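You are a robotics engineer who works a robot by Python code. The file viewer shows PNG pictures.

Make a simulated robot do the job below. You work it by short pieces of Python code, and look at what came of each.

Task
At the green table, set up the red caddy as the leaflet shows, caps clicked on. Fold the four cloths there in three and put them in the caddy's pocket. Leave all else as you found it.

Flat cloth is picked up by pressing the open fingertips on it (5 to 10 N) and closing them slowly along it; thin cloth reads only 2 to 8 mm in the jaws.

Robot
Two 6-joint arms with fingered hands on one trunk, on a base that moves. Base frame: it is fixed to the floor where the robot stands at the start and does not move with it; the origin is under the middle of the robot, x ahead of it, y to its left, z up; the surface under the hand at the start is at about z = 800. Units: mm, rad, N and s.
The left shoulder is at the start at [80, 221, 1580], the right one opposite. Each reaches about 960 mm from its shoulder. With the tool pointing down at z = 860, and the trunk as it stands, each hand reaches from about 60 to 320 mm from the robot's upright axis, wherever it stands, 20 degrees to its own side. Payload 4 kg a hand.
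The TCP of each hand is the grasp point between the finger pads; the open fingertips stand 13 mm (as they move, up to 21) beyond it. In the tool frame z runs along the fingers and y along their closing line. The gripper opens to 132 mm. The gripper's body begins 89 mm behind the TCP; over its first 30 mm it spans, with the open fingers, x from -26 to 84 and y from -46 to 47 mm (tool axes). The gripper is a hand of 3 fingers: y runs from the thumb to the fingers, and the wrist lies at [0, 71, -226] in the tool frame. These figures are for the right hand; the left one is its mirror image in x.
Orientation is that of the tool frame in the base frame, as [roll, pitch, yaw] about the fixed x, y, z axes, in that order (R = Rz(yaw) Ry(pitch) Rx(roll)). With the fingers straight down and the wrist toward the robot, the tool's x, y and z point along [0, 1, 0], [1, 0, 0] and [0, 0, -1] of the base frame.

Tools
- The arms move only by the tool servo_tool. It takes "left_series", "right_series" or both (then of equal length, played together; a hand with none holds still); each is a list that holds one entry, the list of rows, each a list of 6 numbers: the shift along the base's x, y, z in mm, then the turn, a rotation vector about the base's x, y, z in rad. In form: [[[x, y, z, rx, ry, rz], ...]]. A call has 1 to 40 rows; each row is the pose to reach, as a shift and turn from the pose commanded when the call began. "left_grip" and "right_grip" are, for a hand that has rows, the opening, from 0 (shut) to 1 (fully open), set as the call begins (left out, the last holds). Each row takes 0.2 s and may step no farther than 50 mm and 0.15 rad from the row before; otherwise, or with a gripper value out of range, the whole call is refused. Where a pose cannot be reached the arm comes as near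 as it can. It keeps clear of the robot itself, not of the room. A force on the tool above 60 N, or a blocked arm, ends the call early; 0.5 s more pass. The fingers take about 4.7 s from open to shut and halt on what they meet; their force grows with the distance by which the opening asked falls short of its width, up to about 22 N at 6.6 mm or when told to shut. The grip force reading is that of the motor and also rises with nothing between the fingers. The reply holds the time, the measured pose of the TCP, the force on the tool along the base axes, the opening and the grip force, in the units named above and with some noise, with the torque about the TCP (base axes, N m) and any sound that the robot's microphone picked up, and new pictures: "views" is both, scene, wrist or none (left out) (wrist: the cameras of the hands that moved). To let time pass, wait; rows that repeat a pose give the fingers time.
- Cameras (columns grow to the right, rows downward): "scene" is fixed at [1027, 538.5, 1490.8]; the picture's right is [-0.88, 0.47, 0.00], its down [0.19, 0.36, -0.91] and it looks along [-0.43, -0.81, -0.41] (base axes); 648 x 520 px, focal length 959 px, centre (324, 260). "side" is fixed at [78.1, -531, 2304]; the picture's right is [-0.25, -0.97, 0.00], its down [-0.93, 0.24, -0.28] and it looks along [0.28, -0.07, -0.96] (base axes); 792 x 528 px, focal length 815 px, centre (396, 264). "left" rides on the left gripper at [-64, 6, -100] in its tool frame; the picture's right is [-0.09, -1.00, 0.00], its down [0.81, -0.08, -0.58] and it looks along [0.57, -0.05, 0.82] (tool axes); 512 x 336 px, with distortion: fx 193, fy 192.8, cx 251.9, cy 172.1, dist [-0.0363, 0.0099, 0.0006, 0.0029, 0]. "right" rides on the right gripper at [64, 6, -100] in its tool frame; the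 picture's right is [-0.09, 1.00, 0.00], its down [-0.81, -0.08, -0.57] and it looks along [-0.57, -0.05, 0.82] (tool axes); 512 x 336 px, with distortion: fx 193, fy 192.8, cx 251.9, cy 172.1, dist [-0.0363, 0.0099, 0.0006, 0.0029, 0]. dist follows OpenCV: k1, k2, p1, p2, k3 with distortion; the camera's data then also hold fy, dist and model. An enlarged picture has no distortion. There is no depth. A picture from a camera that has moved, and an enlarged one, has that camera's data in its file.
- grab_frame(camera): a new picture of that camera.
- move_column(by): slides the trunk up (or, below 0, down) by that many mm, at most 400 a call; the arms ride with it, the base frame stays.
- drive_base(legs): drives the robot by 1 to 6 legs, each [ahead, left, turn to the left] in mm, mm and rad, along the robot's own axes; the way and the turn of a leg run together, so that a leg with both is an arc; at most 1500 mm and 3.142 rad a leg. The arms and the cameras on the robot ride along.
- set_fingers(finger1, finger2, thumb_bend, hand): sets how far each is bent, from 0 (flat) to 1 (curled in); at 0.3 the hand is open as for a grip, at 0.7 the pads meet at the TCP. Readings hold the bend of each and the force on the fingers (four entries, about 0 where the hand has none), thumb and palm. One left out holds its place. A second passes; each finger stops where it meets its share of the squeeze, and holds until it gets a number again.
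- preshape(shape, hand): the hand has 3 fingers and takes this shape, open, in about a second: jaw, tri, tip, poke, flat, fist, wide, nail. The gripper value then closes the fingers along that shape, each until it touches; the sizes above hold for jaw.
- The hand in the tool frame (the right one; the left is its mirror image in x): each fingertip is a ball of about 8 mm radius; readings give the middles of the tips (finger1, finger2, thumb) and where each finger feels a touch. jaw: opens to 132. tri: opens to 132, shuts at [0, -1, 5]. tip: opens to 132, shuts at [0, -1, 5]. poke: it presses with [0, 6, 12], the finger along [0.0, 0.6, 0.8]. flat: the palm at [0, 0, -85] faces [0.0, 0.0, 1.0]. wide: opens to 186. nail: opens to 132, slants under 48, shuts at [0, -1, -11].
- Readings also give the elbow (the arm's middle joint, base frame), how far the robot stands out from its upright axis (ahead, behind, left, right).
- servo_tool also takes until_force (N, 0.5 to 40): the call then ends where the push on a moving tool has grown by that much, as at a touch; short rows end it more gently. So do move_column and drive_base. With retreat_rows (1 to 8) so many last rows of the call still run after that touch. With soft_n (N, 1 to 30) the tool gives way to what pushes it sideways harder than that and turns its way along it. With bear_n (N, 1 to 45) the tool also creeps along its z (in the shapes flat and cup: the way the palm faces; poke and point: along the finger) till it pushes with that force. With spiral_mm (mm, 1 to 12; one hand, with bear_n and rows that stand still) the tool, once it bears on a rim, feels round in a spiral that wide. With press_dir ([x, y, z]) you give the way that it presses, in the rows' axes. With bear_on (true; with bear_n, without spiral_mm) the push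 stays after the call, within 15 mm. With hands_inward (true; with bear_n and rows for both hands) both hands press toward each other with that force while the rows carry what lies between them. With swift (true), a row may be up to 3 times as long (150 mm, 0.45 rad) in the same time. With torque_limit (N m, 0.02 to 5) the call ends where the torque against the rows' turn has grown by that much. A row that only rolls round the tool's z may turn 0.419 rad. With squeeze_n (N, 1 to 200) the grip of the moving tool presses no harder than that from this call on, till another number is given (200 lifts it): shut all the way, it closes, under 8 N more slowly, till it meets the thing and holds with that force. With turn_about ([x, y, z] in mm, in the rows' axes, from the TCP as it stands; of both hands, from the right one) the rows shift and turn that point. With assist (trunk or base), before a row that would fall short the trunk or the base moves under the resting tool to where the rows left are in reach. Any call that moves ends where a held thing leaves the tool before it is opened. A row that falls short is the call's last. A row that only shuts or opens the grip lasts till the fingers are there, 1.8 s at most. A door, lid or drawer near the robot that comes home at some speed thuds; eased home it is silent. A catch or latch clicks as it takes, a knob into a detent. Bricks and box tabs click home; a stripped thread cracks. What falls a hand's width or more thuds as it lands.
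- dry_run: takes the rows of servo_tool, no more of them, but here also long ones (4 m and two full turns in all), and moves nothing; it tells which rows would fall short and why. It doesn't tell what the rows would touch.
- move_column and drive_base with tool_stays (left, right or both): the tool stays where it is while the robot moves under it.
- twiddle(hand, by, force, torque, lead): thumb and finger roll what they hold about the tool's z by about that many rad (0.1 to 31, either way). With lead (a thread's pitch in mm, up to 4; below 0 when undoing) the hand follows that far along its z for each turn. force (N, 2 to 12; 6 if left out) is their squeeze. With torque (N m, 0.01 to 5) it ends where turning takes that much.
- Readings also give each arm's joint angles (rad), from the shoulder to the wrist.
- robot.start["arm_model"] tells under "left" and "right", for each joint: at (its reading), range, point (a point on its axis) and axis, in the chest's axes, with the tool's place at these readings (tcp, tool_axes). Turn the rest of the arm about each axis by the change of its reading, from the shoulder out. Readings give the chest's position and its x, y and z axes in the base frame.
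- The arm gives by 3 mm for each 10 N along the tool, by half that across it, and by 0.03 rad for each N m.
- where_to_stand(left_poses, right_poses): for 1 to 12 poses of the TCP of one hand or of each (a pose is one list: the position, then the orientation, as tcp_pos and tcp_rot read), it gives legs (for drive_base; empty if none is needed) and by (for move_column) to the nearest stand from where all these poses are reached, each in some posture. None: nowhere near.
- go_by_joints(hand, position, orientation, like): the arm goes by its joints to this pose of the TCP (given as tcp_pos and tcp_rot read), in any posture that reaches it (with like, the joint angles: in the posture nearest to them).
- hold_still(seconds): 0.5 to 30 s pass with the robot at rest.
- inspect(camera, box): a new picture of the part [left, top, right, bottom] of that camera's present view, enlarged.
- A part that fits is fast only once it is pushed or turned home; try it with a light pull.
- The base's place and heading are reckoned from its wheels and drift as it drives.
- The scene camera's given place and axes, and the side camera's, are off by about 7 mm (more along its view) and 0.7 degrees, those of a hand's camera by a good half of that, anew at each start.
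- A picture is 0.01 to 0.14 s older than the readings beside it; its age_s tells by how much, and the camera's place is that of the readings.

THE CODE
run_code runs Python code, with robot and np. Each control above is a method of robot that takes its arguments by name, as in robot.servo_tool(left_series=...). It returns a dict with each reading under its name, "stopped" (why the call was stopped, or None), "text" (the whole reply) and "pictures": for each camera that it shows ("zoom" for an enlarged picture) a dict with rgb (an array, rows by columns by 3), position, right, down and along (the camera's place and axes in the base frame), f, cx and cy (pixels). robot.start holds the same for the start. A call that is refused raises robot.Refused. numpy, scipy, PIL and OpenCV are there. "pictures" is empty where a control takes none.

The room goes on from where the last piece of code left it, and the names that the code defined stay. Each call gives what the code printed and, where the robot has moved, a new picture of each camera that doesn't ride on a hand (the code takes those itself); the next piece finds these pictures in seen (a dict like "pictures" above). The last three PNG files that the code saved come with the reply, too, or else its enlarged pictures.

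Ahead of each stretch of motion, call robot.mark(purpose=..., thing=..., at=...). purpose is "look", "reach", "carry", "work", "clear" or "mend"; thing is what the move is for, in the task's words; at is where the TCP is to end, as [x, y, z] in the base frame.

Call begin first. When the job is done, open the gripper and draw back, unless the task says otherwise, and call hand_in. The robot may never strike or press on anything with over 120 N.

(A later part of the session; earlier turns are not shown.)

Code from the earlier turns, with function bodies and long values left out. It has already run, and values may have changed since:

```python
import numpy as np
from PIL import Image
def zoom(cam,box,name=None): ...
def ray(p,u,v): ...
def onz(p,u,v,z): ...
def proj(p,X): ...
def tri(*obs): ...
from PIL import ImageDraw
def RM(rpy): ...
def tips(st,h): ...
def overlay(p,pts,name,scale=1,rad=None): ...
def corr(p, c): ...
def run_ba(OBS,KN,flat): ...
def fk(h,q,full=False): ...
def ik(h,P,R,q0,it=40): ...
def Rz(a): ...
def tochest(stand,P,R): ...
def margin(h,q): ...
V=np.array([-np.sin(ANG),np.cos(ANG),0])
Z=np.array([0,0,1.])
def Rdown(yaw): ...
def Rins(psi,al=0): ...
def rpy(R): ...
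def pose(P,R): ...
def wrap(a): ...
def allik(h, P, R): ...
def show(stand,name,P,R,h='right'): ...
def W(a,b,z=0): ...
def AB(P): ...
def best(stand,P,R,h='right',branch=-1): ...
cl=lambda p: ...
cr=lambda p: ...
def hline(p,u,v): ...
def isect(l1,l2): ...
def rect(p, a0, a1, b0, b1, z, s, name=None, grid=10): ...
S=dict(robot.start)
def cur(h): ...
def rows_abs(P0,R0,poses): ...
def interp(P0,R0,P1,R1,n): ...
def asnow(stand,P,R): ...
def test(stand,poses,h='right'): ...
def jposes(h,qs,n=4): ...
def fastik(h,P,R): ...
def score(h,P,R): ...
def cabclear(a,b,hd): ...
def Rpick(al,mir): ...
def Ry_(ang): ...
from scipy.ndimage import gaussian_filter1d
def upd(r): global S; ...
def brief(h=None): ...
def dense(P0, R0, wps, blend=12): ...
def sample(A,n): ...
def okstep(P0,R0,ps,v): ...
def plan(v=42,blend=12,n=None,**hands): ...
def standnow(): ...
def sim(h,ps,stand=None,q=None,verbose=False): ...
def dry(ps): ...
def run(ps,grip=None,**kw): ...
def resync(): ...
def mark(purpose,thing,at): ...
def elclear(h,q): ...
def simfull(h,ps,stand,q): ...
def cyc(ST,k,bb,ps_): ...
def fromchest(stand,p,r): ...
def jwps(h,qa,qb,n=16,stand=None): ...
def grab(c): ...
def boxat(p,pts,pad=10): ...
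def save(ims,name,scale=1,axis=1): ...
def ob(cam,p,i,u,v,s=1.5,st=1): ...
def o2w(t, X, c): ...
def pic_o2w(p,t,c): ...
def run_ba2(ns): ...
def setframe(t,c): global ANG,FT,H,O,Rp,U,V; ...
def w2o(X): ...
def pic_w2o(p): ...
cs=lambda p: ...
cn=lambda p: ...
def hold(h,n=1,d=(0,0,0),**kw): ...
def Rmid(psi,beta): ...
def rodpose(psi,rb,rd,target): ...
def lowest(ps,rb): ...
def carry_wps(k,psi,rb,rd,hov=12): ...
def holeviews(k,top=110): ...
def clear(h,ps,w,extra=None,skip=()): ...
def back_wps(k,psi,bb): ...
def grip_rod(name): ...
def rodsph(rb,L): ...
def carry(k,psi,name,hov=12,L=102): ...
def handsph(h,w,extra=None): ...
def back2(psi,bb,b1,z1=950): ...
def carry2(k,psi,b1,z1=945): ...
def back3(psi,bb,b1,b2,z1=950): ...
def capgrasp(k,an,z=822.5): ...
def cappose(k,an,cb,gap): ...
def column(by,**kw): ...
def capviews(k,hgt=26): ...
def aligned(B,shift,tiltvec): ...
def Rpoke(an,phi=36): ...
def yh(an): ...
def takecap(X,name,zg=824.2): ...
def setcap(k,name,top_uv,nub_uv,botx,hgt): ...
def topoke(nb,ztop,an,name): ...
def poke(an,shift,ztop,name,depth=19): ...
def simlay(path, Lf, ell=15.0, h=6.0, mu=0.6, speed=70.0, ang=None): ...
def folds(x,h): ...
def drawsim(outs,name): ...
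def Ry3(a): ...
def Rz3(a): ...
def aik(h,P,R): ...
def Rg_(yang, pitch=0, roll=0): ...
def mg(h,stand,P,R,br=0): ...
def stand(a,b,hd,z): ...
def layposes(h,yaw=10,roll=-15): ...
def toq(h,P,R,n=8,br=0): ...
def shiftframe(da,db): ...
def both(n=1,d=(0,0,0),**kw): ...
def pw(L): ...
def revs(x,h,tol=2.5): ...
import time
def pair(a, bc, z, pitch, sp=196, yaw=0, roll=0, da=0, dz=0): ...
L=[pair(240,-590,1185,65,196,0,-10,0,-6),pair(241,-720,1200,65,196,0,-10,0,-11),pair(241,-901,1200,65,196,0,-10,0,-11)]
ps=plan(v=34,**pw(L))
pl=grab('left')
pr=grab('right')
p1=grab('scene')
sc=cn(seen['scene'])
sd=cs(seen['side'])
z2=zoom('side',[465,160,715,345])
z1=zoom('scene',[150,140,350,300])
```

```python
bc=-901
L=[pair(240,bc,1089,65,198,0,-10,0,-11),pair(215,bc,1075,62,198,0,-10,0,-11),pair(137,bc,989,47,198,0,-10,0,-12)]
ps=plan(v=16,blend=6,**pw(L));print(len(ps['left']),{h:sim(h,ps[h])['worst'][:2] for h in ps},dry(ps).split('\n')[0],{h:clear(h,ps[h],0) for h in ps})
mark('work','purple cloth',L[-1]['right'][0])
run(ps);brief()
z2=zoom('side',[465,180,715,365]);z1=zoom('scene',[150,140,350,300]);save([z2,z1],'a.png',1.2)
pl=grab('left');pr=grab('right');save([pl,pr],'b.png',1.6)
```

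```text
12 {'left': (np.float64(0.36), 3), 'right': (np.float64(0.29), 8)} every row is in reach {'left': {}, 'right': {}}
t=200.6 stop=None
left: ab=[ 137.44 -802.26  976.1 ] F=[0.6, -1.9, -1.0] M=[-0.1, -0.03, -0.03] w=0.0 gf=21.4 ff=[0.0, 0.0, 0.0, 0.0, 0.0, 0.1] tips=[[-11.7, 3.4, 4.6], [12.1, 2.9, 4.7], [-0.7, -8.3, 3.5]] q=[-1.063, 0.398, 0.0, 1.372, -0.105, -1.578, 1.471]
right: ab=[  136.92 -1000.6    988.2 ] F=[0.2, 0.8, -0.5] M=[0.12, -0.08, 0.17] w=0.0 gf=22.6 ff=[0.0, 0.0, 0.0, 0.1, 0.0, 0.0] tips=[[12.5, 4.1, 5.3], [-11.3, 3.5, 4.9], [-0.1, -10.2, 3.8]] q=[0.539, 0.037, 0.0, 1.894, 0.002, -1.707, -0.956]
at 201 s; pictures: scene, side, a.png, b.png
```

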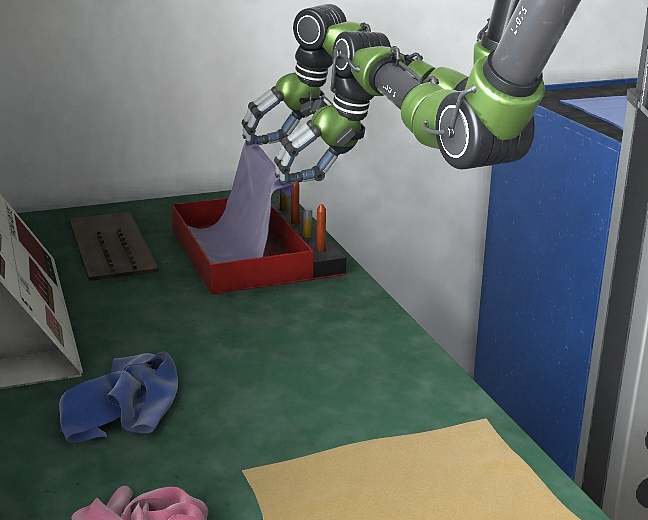

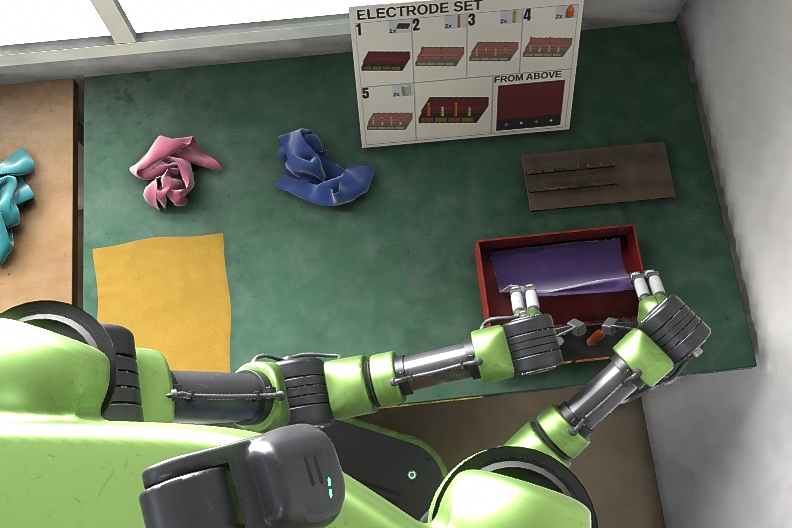

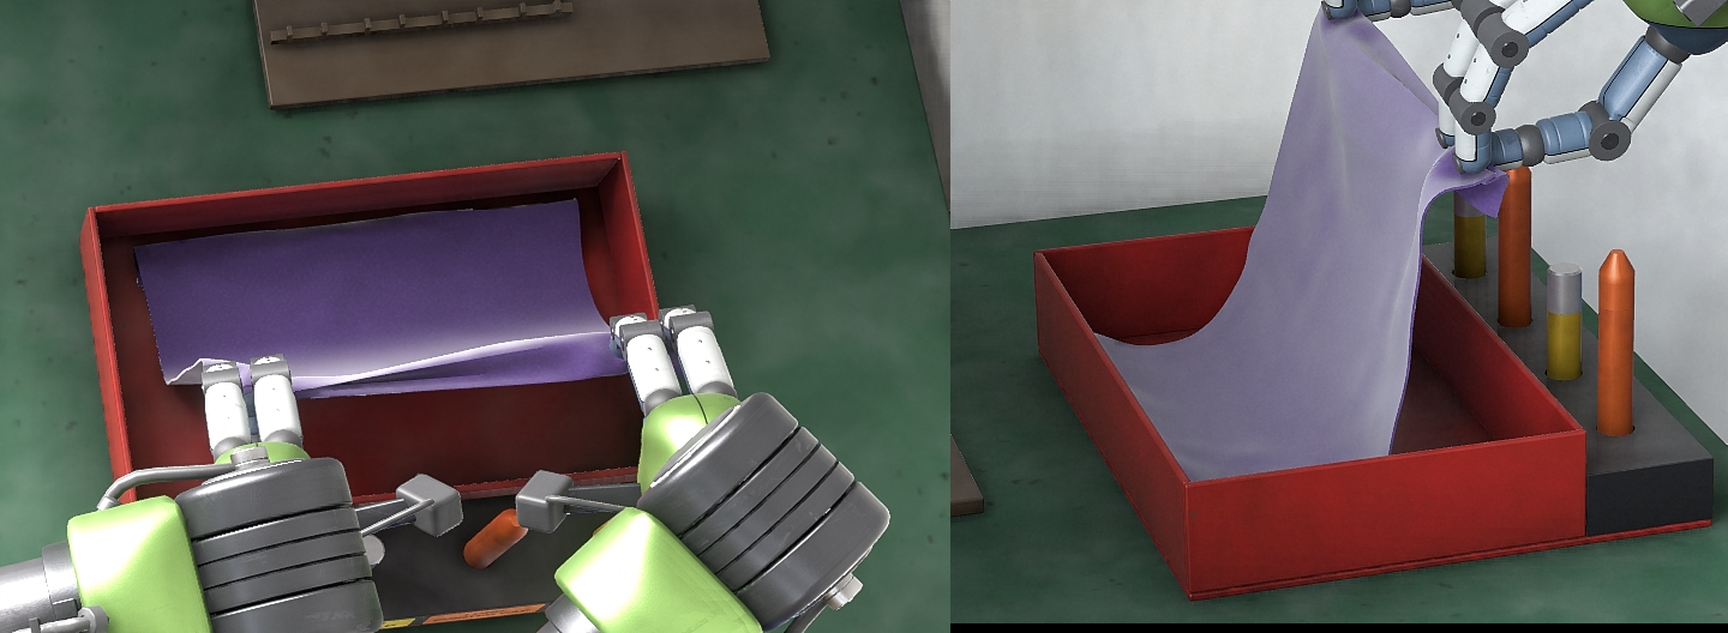

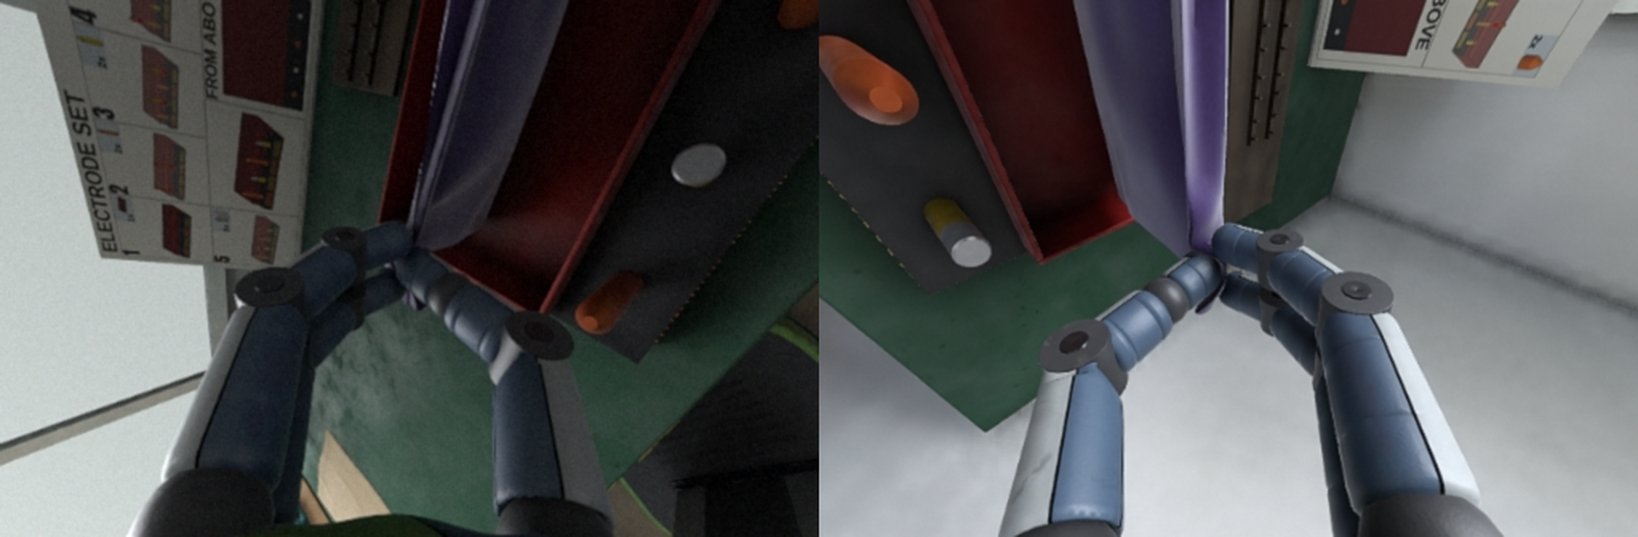

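```python
rect(cs(z2),90,300,-1070,-740,805,3,'a.png',grid=10)
# profile of the right side edge in the scene picture, on the plane b=-1027
def onb(p,u,v,b):
    o,d=ray(p,u,v);return AB(o+d*(W(0,b)-o)@V/(d@V)) if False else AB(o+d*(((W(0,b)-o)@V)/(d@V)))
q=cn(z1)
for u,v in[(1097,333),(1130,343),(1170,343),(1200,333),(1230,300),(1250,250),(1275,170),(1300,80),(1322,10)]:
    print(onb(q,(u-950)/1.2,v/1.2,-1028).round())
for P in([(266,292),(266,288),(236,272),(155,180),(175,160),(280,72),(272,52),(212,22)],):
    for ell in(12,15,18):
        o,h=simlay(P,280,ell);print(ell,revs(o[-1],h),o[3][::-4][:8].round().tolist())
```

```text
[  259. -1028.   819.]
[  243. -1028.   812.]
[  223. -1028.   809.]
[  207. -1028.   813.]
[  192. -1028.   828.]
[  181. -1028.   853.]
[  167. -1028.   893.]
[  153. -1028.   938.]
[  142. -1028.   972.]
12 [(266, 0), (159, 107), (257, 214)] [[266.0, 0.0], [242.0, 0.0], [218.0, 0.0], [194.0, 0.0], [171.0, 1.0], [157.0, 18.0], [157.0, 42.0], [157.0, 66.0]]
15 [(276, 0), (167, 113), (265, 220)] [[276.0, 0.0], [253.0, 0.0], [229.0, 0.0], [205.0, 0.0], [181.0, 2.0], [166.0, 19.0], [161.0, 43.0], [159.0, 66.0]]
18 [(259, 0), (159, 101), (265, 220)] [[259.0, 0.0], [235.0, -0.0], [211.0, 0.0], [187.0, -0.0], [164.0, 1.0], [149.0, 19.0], [148.0, 43.0], [151.0, 66.0]]
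at 201 s; pictures: a.png
```

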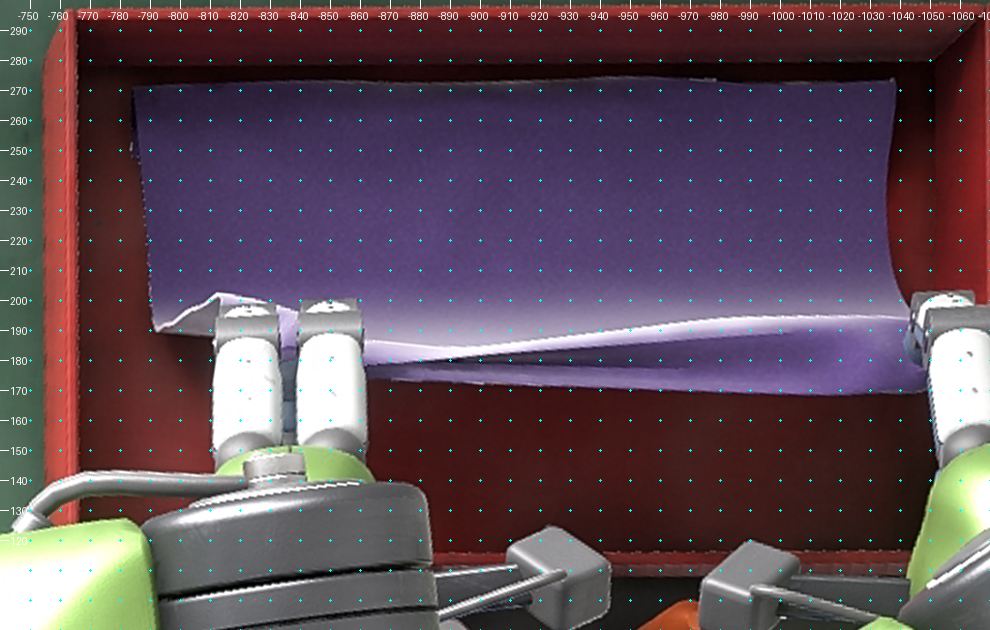

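```python
za=zoom('side',[482,240,532,280]);zb=zoom('side',[585,228,635,268]);zc=zoom('scene',[175,205,235,255]);save([za,zb],'a.png',1.1);save([zc],'b.png',1.3)
```

```text
at 201 s; pictures: a.png, b.png
```

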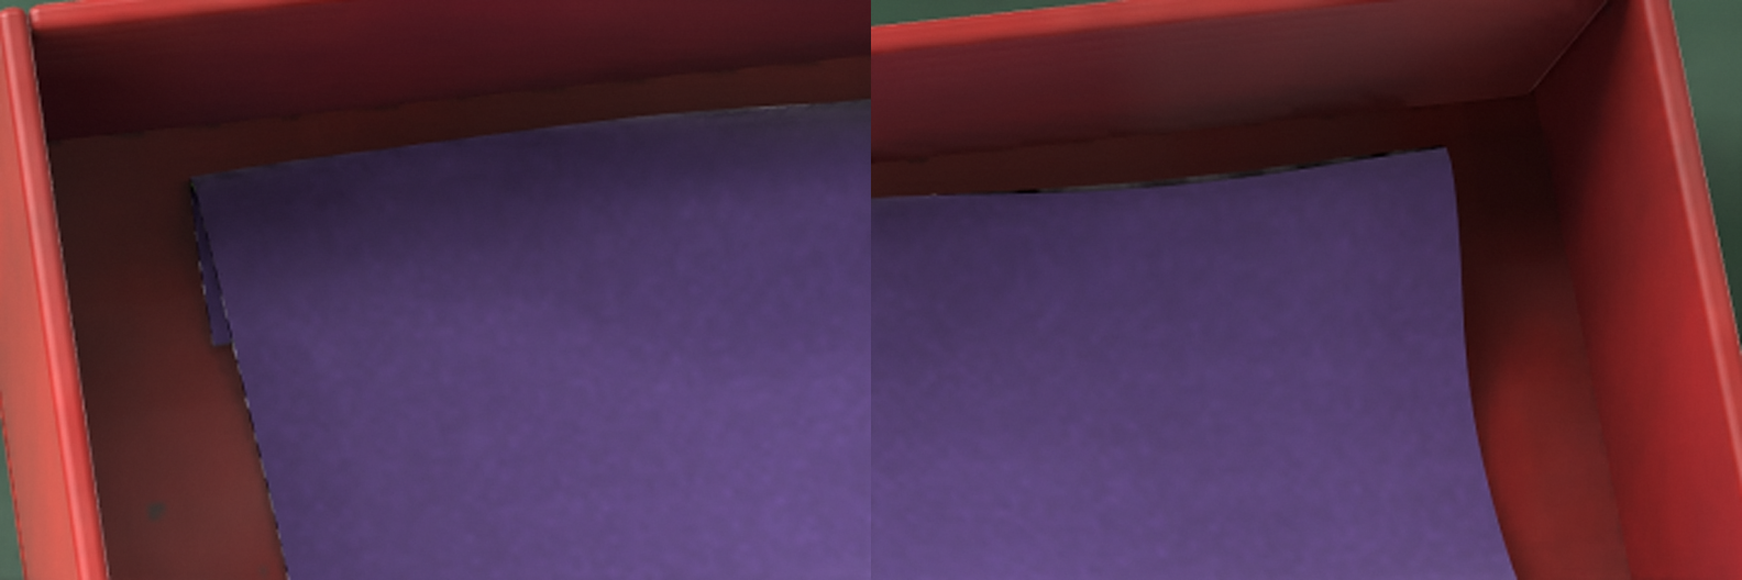

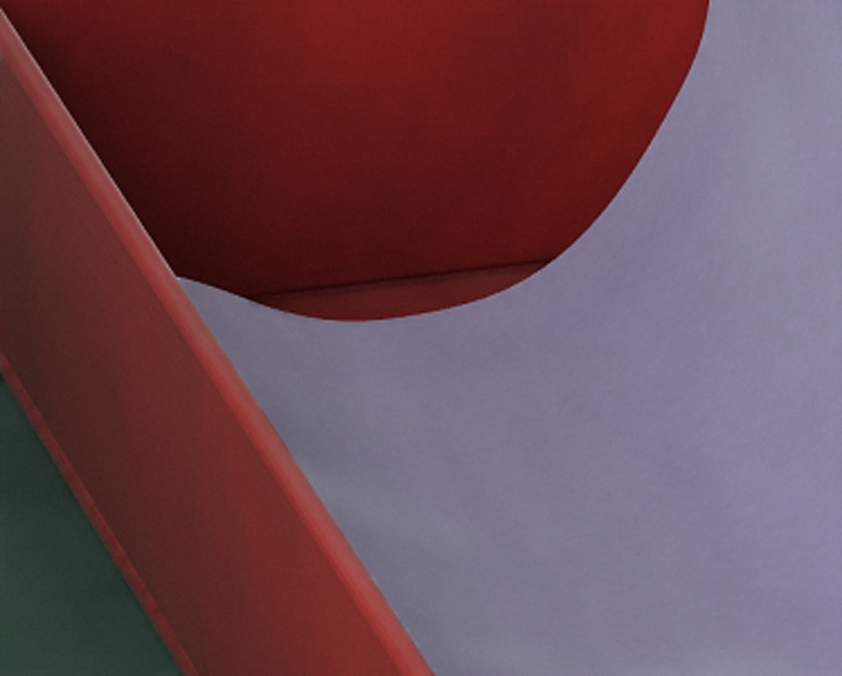

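```python
TK=[(248,284),(248,281),(285,262),(280,245),(155,182)]
outs=[]
for top in((165,235),(170,248),(175,258)):
    o,h=simlay(TK+[top,(140,180)],280,13,mu=.8);print(top,revs(o[4],h),revs(o[5],h),revs(o[6],h));outs.append([x-[100,0] for x in o[4:]])
drawsim(outs,'a.png')
for Lf in(272,280,288):
    o,h=simlay([(266,292),(266,282),(235,274),(195,262),(165,230),(150,180)],Lf,13,mu=.8);print(Lf,revs(o[-1],h))
```

```text
(165, 235) [(249, 0), (269, 24)] [(256, 0)] [(256, 0)]
(170, 248) [(249, 0), (269, 24)] [(252, 0)] [(251, 0)]
(175, 258) [(249, 0), (269, 24)] [(242, 0)] [(240, 0), (132, 119)]
272 [(244, 0), (143, 115)]
280 [(256, 0), (146, 131)]
288 [(258, 0), (141, 132)]
at 201 s; pictures: a.png
```

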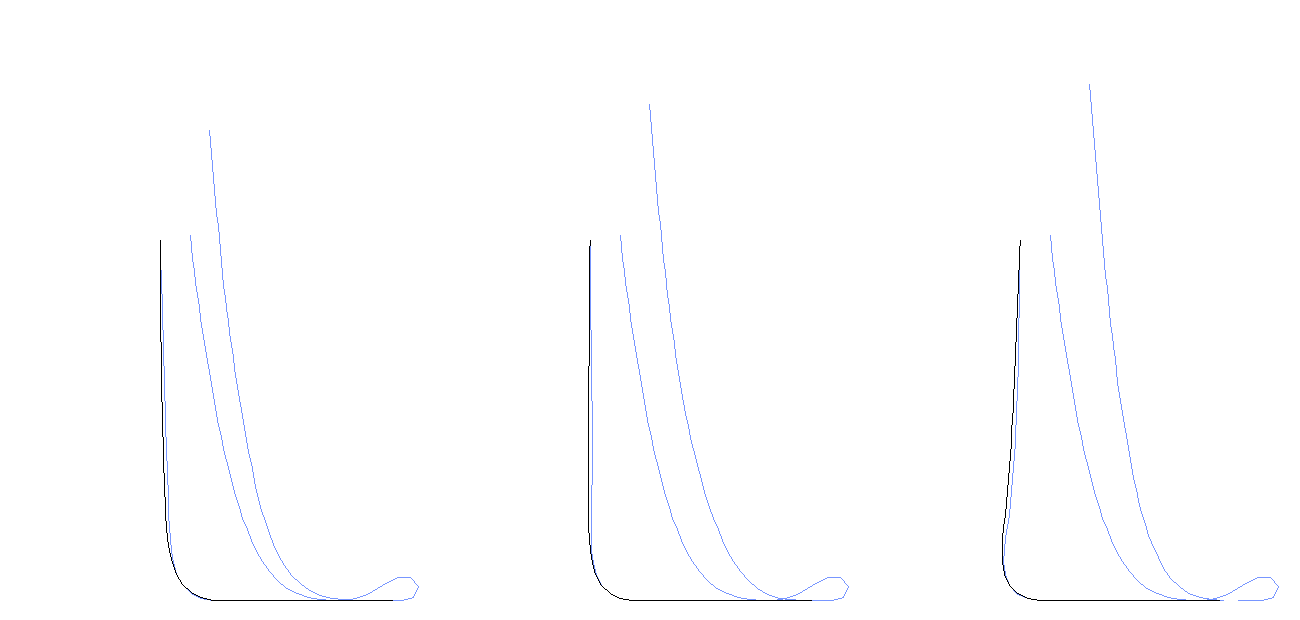

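```python
L=[pair(146,bc,1046,53,198,0,-10,0,-12)]
ps=plan(v=16,**pw(L));print(len(ps['left']),{h:sim(h,ps[h])['worst'][:2] for h in ps})
mark('mend','purple cloth',L[-1]['right'][0])
run(ps);brief()
z2=zoom('side',[465,180,715,365]);z1=zoom('scene',[150,140,350,300]);save([z2,z1],'a.png',1.2)
rect(cs(z2),90,300,-1070,-740,805,3,'b.png',grid=10)
```

```text
6 {'left': (np.float64(0.32), 5), 'right': (np.float64(0.22), 5)}
t=202.4 stop=None
left: ab=[ 146.47 -802.46 1033.3 ] F=[-0.1, -1.5, -0.6] M=[-0.1, -0.09, -0.03] w=0.0 gf=22.3 ff=[0.0, 0.0, 0.1, 0.1, 0.0, 0.0] tips=[[-11.7, 3.4, 4.6], [12.1, 2.9, 4.7], [-0.7, -8.3, 3.5]] q=[-1.086, 0.419, 0.0, 1.471, -0.215, -1.688, 1.464]
right: ab=[  146.07 -1000.28  1045.3 ] F=[0.1, 0.3, -0.9] M=[0.11, -0.13, 0.19] w=0.0 gf=22.0 ff=[0.0, 0.0, 0.0, 0.0, 0.1, 0.1] tips=[[12.5, 4.1, 5.3], [-11.3, 3.5, 4.9], [-0.1, -10.2, 3.8]] q=[0.564, 0.063, 0.0, 2.0, 0.087, -1.785, -0.958]
at 202 s; pictures: scene, side, a.png, b.png
```

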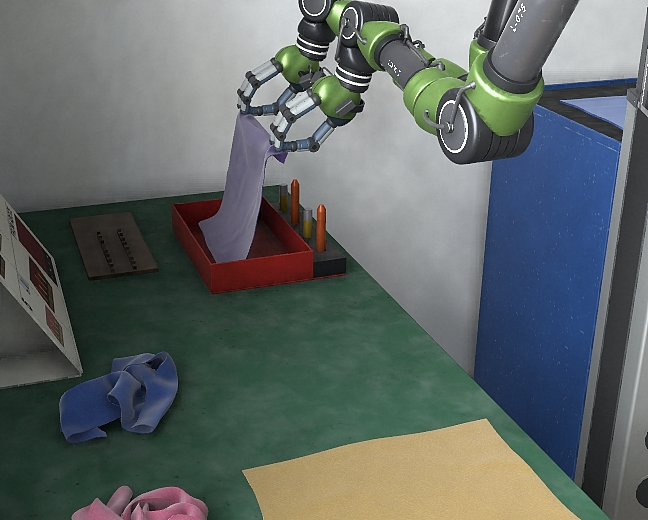

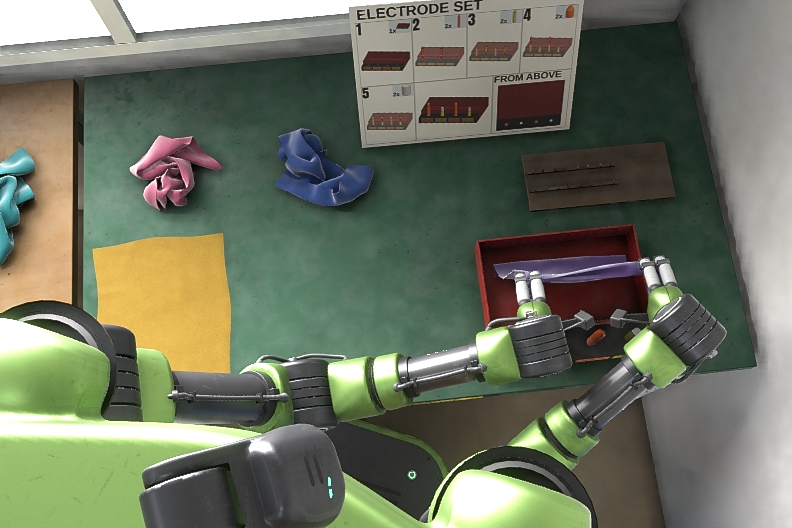

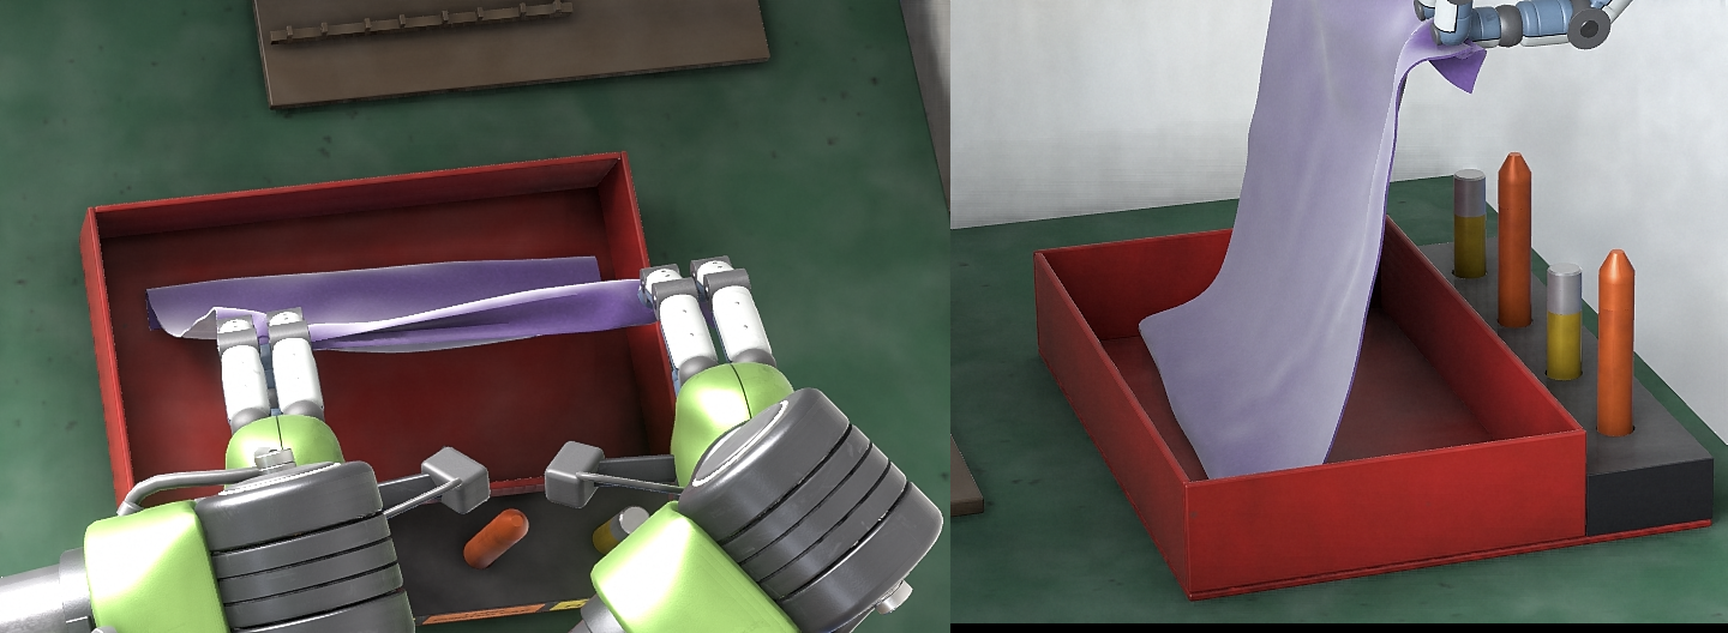

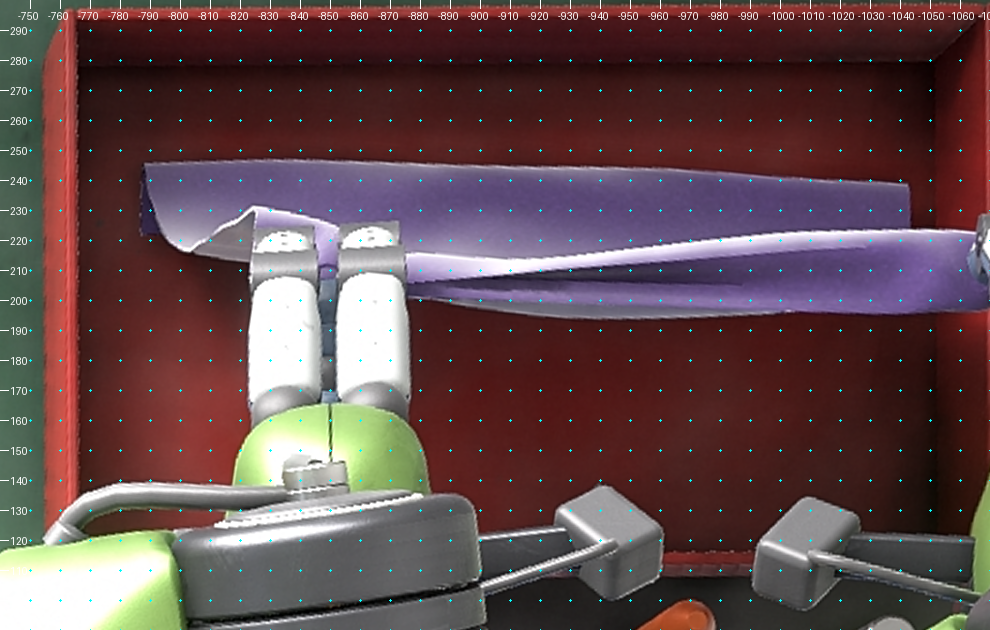

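```python
import itertools
def simv(path,var,N=18,damp=.12,settle=.6,wall=279.,rim=51.):
    # path rows: (a,z,t). var rows: (Lf,ell,mu,curl). vectorised, mm/s units, unit mass per length
    var=np.array(var,float);K=len(var);Lf,ell,mu,curl=var.T;h=(Lf/N)[:,None];g=9810.
    path=np.array(path,float);x=np.zeros((K,N+1,2));x[...,0]=path[0,0];x[...,1]=path[0,1]-h*np.arange(N+1);v=np.zeros_like(x)
    B=(g*ell**3)[:,None];k=g*Lf.mean()*120;dt=.55*h.min()/np.sqrt(k);th0=np.zeros((K,N-1));th0[:,-2:]=curl[:,None]
    m=np.repeat(h,N+1,1);m[:,-1]*=.5;out=[];nx=0
    tt=np.arange(-.5,path[-1,2]+settle,dt);A=gaussian_filter1d(np.c_[np.interp(tt,path[:,2],path[:,0]),np.interp(tt,path[:,2],path[:,1])],.12/dt,axis=0,mode='nearest')
    for i,t_ in enumerate(tt):
        x[:,0]=A[i];v[:,0]=0
        d=x[:,1:]-x[:,:-1];l=np.sqrt((d*d).sum(2));t=d/l[...,None]
        f=np.zeros_like(x);ft=t*(k*(l/h-1)+.15*np.sqrt(k)*((v[:,1:]-v[:,:-1])*t).sum(2))[...,None];f[:,:-1]+=ft;f[:,1:]-=ft
        th=np.arctan2(t[:,:-1,0]*t[:,1:,1]-t[:,:-1,1]*t[:,1:,0],(t[:,:-1]*t[:,1:]).sum(2))-th0;M=np.zeros((K,N+1));M[:,1:-1]=B*th/h
        n=np.stack([-t[...,1],t[...,0]],2)*((M[:,1:]-M[:,:-1])/l)[...,None];f[:,1:]+=n;f[:,:-1]-=n
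        v+=dt*(f/m[...,None]-[0,g]-(20 if t_<-.2 else damp*25)*v);v[:,0]=0
        c=x[...,1]+dt*v[...,1]<0;dn=np.where(c,-x[...,1]/dt-v[...,1],0);v[...,1]+=dn
        v[...,0]-=np.sign(v[...,0])*np.minimum(np.abs(v[...,0]),mu[:,None]*dn)
        c=(x[...,0]+dt*v[...,0]>wall)&(x[...,1]<rim)&(x[...,0]<wall+2);v[...,0]=np.where(c,(wall-x[...,0])/dt,v[...,0])
        x+=dt*v
        if nx<len(path) and t_>=path[nx,2]: out.append(x.copy());nx+=1
    return out+[x],h[:,0]
def timed(P,sp):
    P=np.array(P,float);sp=np.broadcast_to(sp,len(P)-1);return np.c_[P,np.r_[0,np.cumsum(np.linalg.norm(np.diff(P,axis=0),axis=1)/sp)]]
VAR=list(itertools.product((274,280,286),(12,15),(.25,.45,.8),(-.12,0,.12)))
def score(P,sp,var=VAR,**k):
    o,h=simv(timed(P,sp),var,**k);fe=o[-1][:,-1,0];tuck=np.array([x[:,0].max()-x[-1,0]>4 and x[-4:,0].argmax()<3 for x in o[-1]])
    return tuck,fe,o,h
t0=time.time()
for name,P,sp in [('old',[(265,293),(265,284),(240,270),(155,182)],70),
   ('arc70',[(266,288),(266,284),(235,277),(200,265),(180,235),(155,182)],70),
   ('arc40',[(266,288),(266,284),(235,277),(200,265),(180,235),(155,182)],[40,40,40,70,70]),
   ('arcB',[(266,288),(266,279),(230,274),(190,262),(170,235),(150,182)],[40,50,50,70,70]),
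   ('arcC',[(266,288),(266,272),(220,270),(180,260),(165,235),(150,182)],[40,60,60,70,70])]:
    tu,fe,o,h=score(P,sp);print(name,tu.mean().round(2),tu.reshape(3,2,3,3).sum((1,2,3)),tu.reshape(3,2,3,3).sum((0,1,3)),tu.reshape(3,2,3,3).sum((0,1,2)),np.where(tu,np.nan,fe).reshape(3,2,3,3)[:,0,:,2].round().tolist(),round(time.time()-t0))
```

```text
old 0.28 [3 6 6] [5 5 5] [15  0  0] [[259.0, 260.0, 261.0], [264.0, 265.0, 265.0], [268.0, 265.0, 265.0]] 1
arc70 0.06 [0 0 3] [3 0 0] [2 1 0] [[234.0, 235.0, 235.0], [238.0, 243.0, 249.0], [246.0, 251.0, 258.0]] 3
arc40 0.13 [5 0 2] [3 2 2] [6 1 0] [[232.0, 233.0, 233.0], [237.0, 242.0, 248.0], [245.0, 249.0, 255.0]] 4
arcB 0.04 [0 0 2] [2 0 0] [2 0 0] [[222.0, 227.0, 234.0], [232.0, 236.0, 242.0], [242.0, 246.0, 251.0]] 6
arcC 0.11 [0 3 3] [5 1 0] [4 2 0] [[217.0, 222.0, 228.0], [226.0, 229.0, 235.0], [236.0, 240.0, 246.0]] 7
at 202 s; pictures: none, as the robot has not moved
```

```python
bc=-898
L=[pair(185,bc,1088,60,198,0,-10,0,-11),pair(243,bc,1094,65,198,0,-10,0,-11)]
ps=plan(v=17,**pw(L));print(len(ps['left']),{h:sim(h,ps[h])['worst'][:2] for h in ps})
mark('mend','purple cloth',L[-1]['right'][0])
run(ps);brief();time.sleep(1.2)
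z2=zoom('side',[465,180,715,365]);z1=zoom('scene',[150,140,350,300]);save([z2,z1],'a.png',1.2)
rect(cs(z2),200,300,-1070,-740,812,3,'b.png',grid=10)
pl=grab('left');pr=grab('right');save([pl,pr],'c.png',1.6)
```

```text
9 {'left': (np.float64(0.29), 3), 'right': (np.float64(0.22), 0)}
t=204.8 stop=None
left: ab=[ 243.52 -799.24 1082.9 ] F=[-1.3, -0.7, -0.9] M=[-0.19, -0.24, -0.09] w=0.0 gf=22.2 ff=[0.1, 0.1, 0.1, 0.0, 0.0, 0.0] tips=[[-11.7, 3.4, 4.6], [12.1, 2.9, 4.7], [-0.7, -8.3, 3.5]] q=[-0.974, 0.457, 0.0, 1.459, -0.398, -1.644, 1.335]
right: ab=[ 243.33 -997.13 1093.3 ] F=[-0.2, 0.3, -0.9] M=[0.06, -0.18, 0.25] w=0.0 gf=22.1 ff=[0.0, 0.1, 0.0, 0.1, 0.0, 0.0] tips=[[12.5, 4.1, 5.3], [-11.3, 3.5, 4.9], [-0.1, -10.2, 3.8]] q=[0.45, 0.175, 0.0, 1.908, 0.218, -1.656, -0.826]
at 206 s; pictures: scene, side, a.png, b.png, c.png
```

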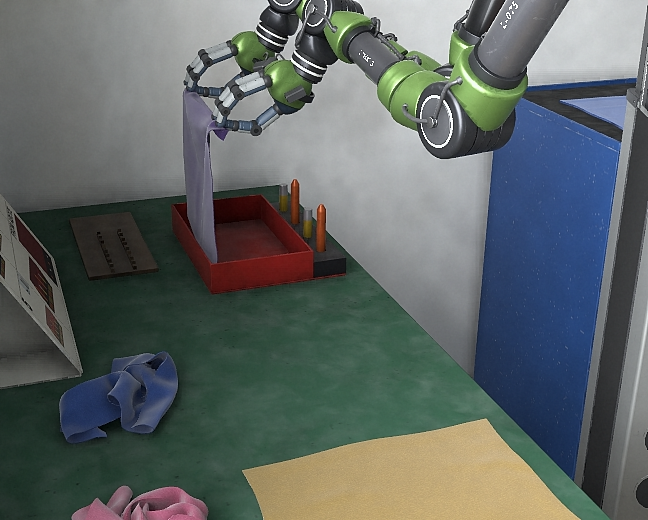

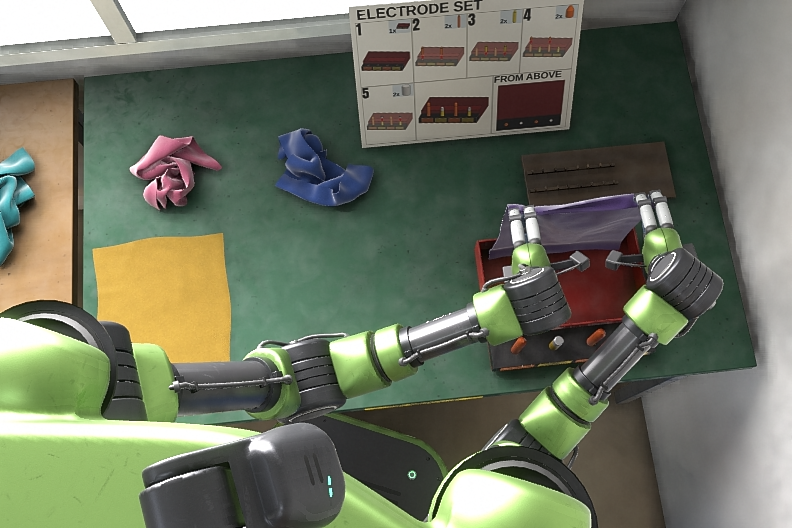

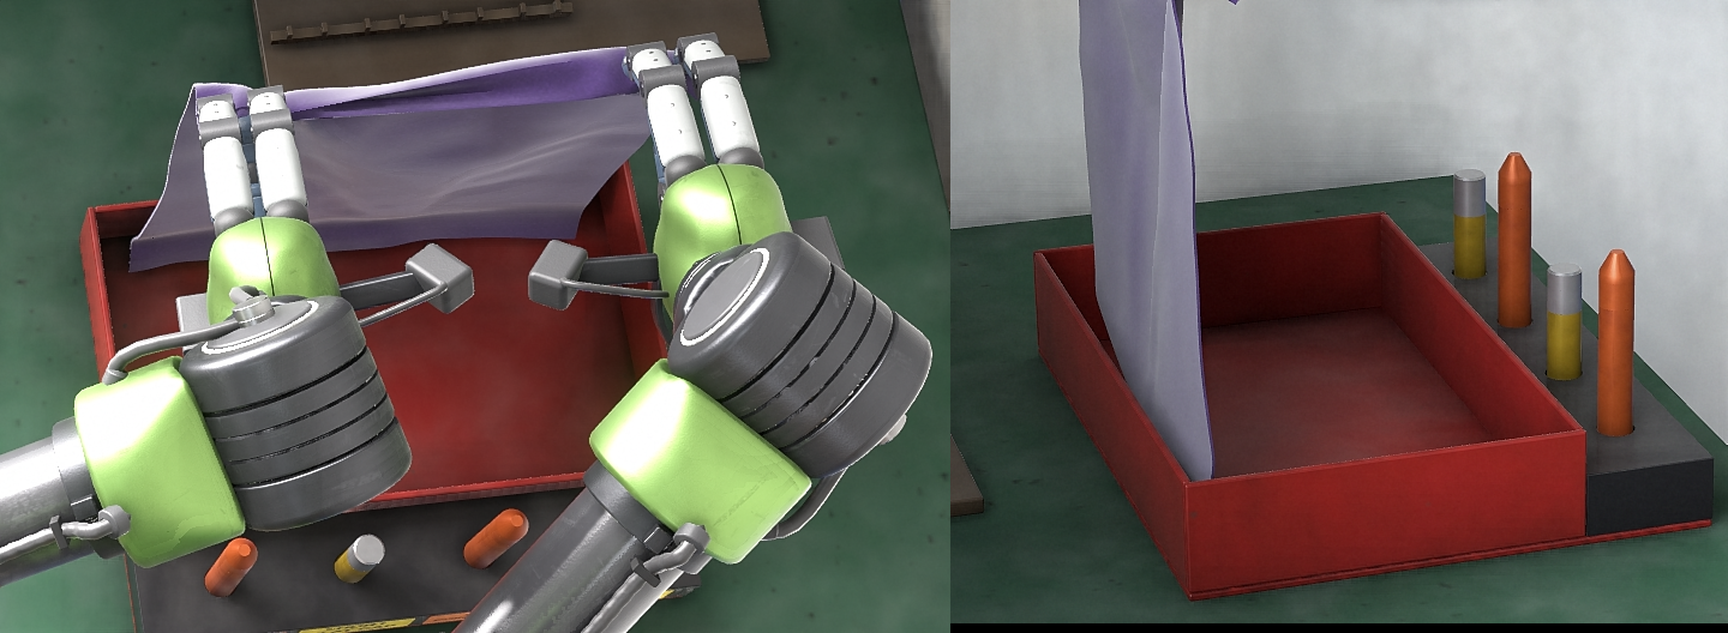

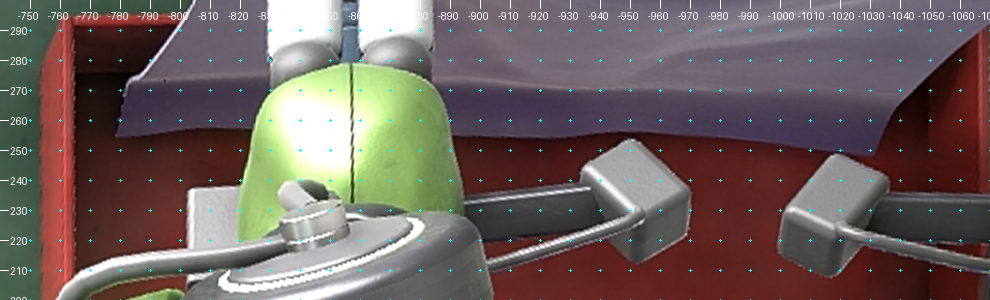

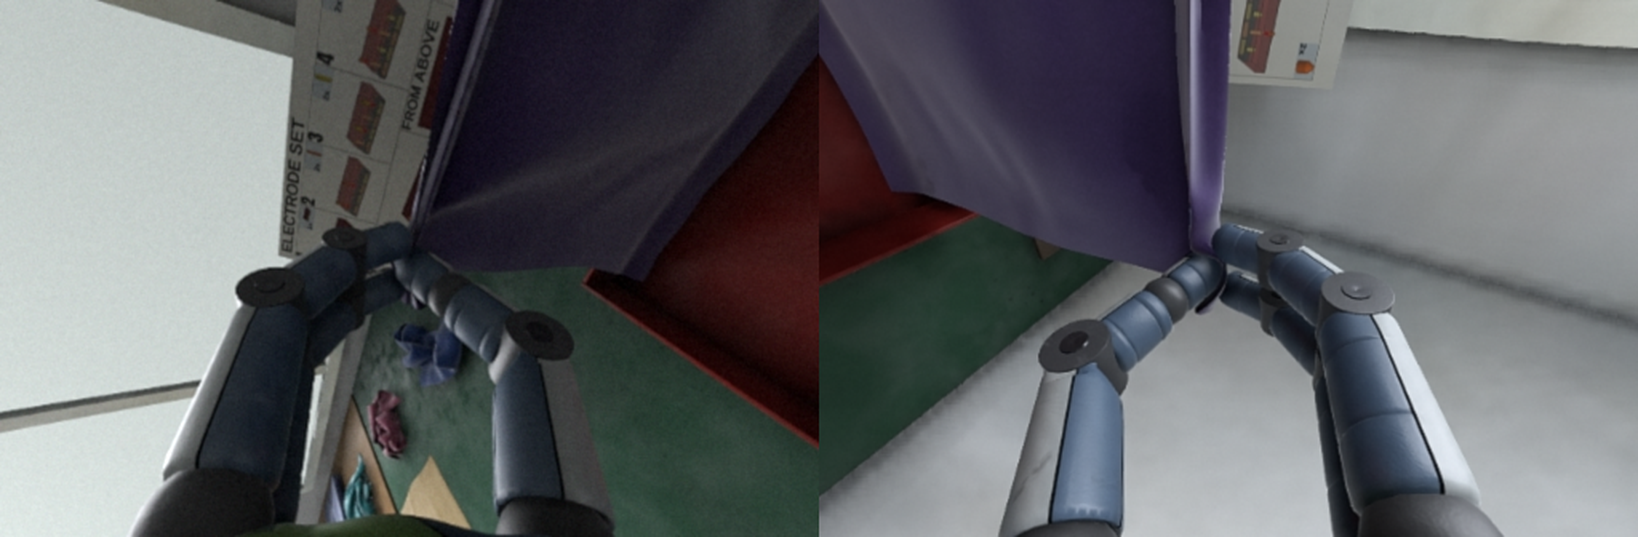

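```python
def simr(path,var,N=12,damp=3.,settle=.6,wall=279.,rim=51.,every=None,floor=None):
    # var rows: (Lf,ell,mu,crease). rim contact by penalty on links
    var=np.array(var,float);K=len(var);Lf,ell,mu,curl=var.T;h=(Lf/N)[:,None];g=9810.
    path=np.array(path,float);x=np.zeros((K,N+1,2));x[...,0]=path[0,0];x[...,1]=path[0,1]-h*np.arange(N+1);v=np.zeros_like(x)
    B=(g*ell**3)[:,None];k=g*Lf.mean()*120;dt=.35*h.min()/np.sqrt(k);th0=np.zeros((K,N-1));th0[:,-1]=curl
    m=np.repeat(h,N+1,1);m[:,-1]*=.5;out=[];nx=0;kc=.25*h.min()/dt**2*.3
    tt=np.arange(-.8,path[-1,2]+settle,dt);A=gaussian_filter1d(np.c_[np.interp(tt,path[:,2],path[:,0]),np.interp(tt,path[:,2],path[:,1])],.1/dt,axis=0,mode='nearest')
    C=np.array([wall+1.5,rim-1.5]);rr=3.
    for i,t_ in enumerate(tt):
        x[:,0]=A[i];v[:,0]=0
        d=x[:,1:]-x[:,:-1];l=np.sqrt((d*d).sum(2));t=d/l[...,None]
        f=np.zeros_like(x);ft=t*(k*(l/h-1)+.15*np.sqrt(k)*((v[:,1:]-v[:,:-1])*t).sum(2))[...,None];f[:,:-1]+=ft;f[:,1:]-=ft
        th=np.arctan2(t[:,:-1,0]*t[:,1:,1]-t[:,:-1,1]*t[:,1:,0],(t[:,:-1]*t[:,1:]).sum(2))-th0;M=np.zeros((K,N+1));M[:,1:-1]=B*th/h
        n=np.stack([-t[...,1],t[...,0]],2)*((M[:,1:]-M[:,:-1])/l)[...,None];f[:,1:]+=n;f[:,:-1]-=n
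        s=np.clip(((C-x[:,:-1])*t).sum(2)/l,0,1)[...,None];r=x[:,:-1]+s*d-C;dr=np.sqrt((r*r).sum(2));pen=np.maximum(rr-dr,0)
        if pen.any():
            nn=r/dr[...,None];vv=v[:,:-1]*(1-s)+v[:,1:]*s;vn=(vv*nn).sum(2);fn=np.maximum(kc*pen-(pen>0)*vn*.15*h/dt,0)
            vt=vv-vn[...,None]*nn;sp=np.sqrt((vt*vt).sum(2))+1e-9;fc=fn[...,None]*nn-vt/sp[...,None]*np.minimum(mu[:,None]*fn,.3*h*sp/dt)[...,None]
            f[:,:-1]+=fc*(1-s);f[:,1:]+=fc*s
        v+=dt*(f/m[...,None]-[0,g]-(20 if t_<-.2 else damp)*v);v[:,0]=0
        c=x[...,1]+dt*v[...,1]<0;dn=np.where(c,-x[...,1]/dt-v[...,1],0);v[...,1]+=dn
        v[...,0]-=np.sign(v[...,0])*np.minimum(np.abs(v[...,0]),mu[:,None]*dn)
        lo=x[...,1]<rim-1.5
        c=(x[...,0]+dt*v[...,0]>wall-1.5)&lo&(x[...,0]<wall+1.5);v[...,0]=np.where(c,np.maximum((wall-1.5-x[...,0])/dt,-50),v[...,0])
        c=(x[...,0]+dt*v[...,0]<wall+4.5)&lo&(x[...,0]>=wall+1.5);v[...,0]=np.where(c,np.minimum((wall+4.5-x[...,0])/dt,50),v[...,0])
        x+=dt*v
        if every:
            if t_>=nx*every: out.append(x.copy());nx+=1
        elif nx<len(path) and t_>=path[nx,2]: out.append(x.copy());nx+=1
    return out+[x],h[:,0]
def drawv(sets,name,w=330,sc=1.5):
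    im=Image.new('RGB',(w*min(len(sets),5),480*((len(sets)+4)//5)),'white');d=ImageDraw.Draw(im)
    for j,out in enumerate(sets):
        ox=(j%5)*w-100*sc+5;oy=470+480*(j//5);T=lambda a,z:(ox+sc*a,oy-sc*z)
        d.line([T(104,51),T(104,0),T(280,0),T(280,51)],fill='red',width=3)
        for x in out: d.line([T(a,z) for a,z in x],fill=(0,0,0) if x is out[-1] else (120,150,255),width=2 if x is out[-1] else 1)
    im.save(name)
VR=[(280,ell,mu,c) for ell,c in((15,-1.75),(21,-1.1)) for mu in(.25,.45,.8)]
o,h=simr(timed([(266,292),(266,291)],10),VR);print([np.degrees(np.arctan2(*(x[-2]-x[-1]))).round() for x in o[-1]])
sets=[]
for P in([(305,305),(270,290),(215,235),(150,182)],[(305,295),(270,280),(215,225),(140,182)],[(305,312),(285,302),(235,235),(150,182)]):
    o,h=simr(timed(P,70),VR,every=.3);sets+=[[x[k] for x in o] for k in(0,1,2,3,5)]
drawv(sets,'a.png')
```

```text
[np.float64(33.0), np.float64(33.0), np.float64(33.0), np.float64(34.0), np.float64(34.0), np.float64(34.0)]
at 206 s; pictures: a.png
```

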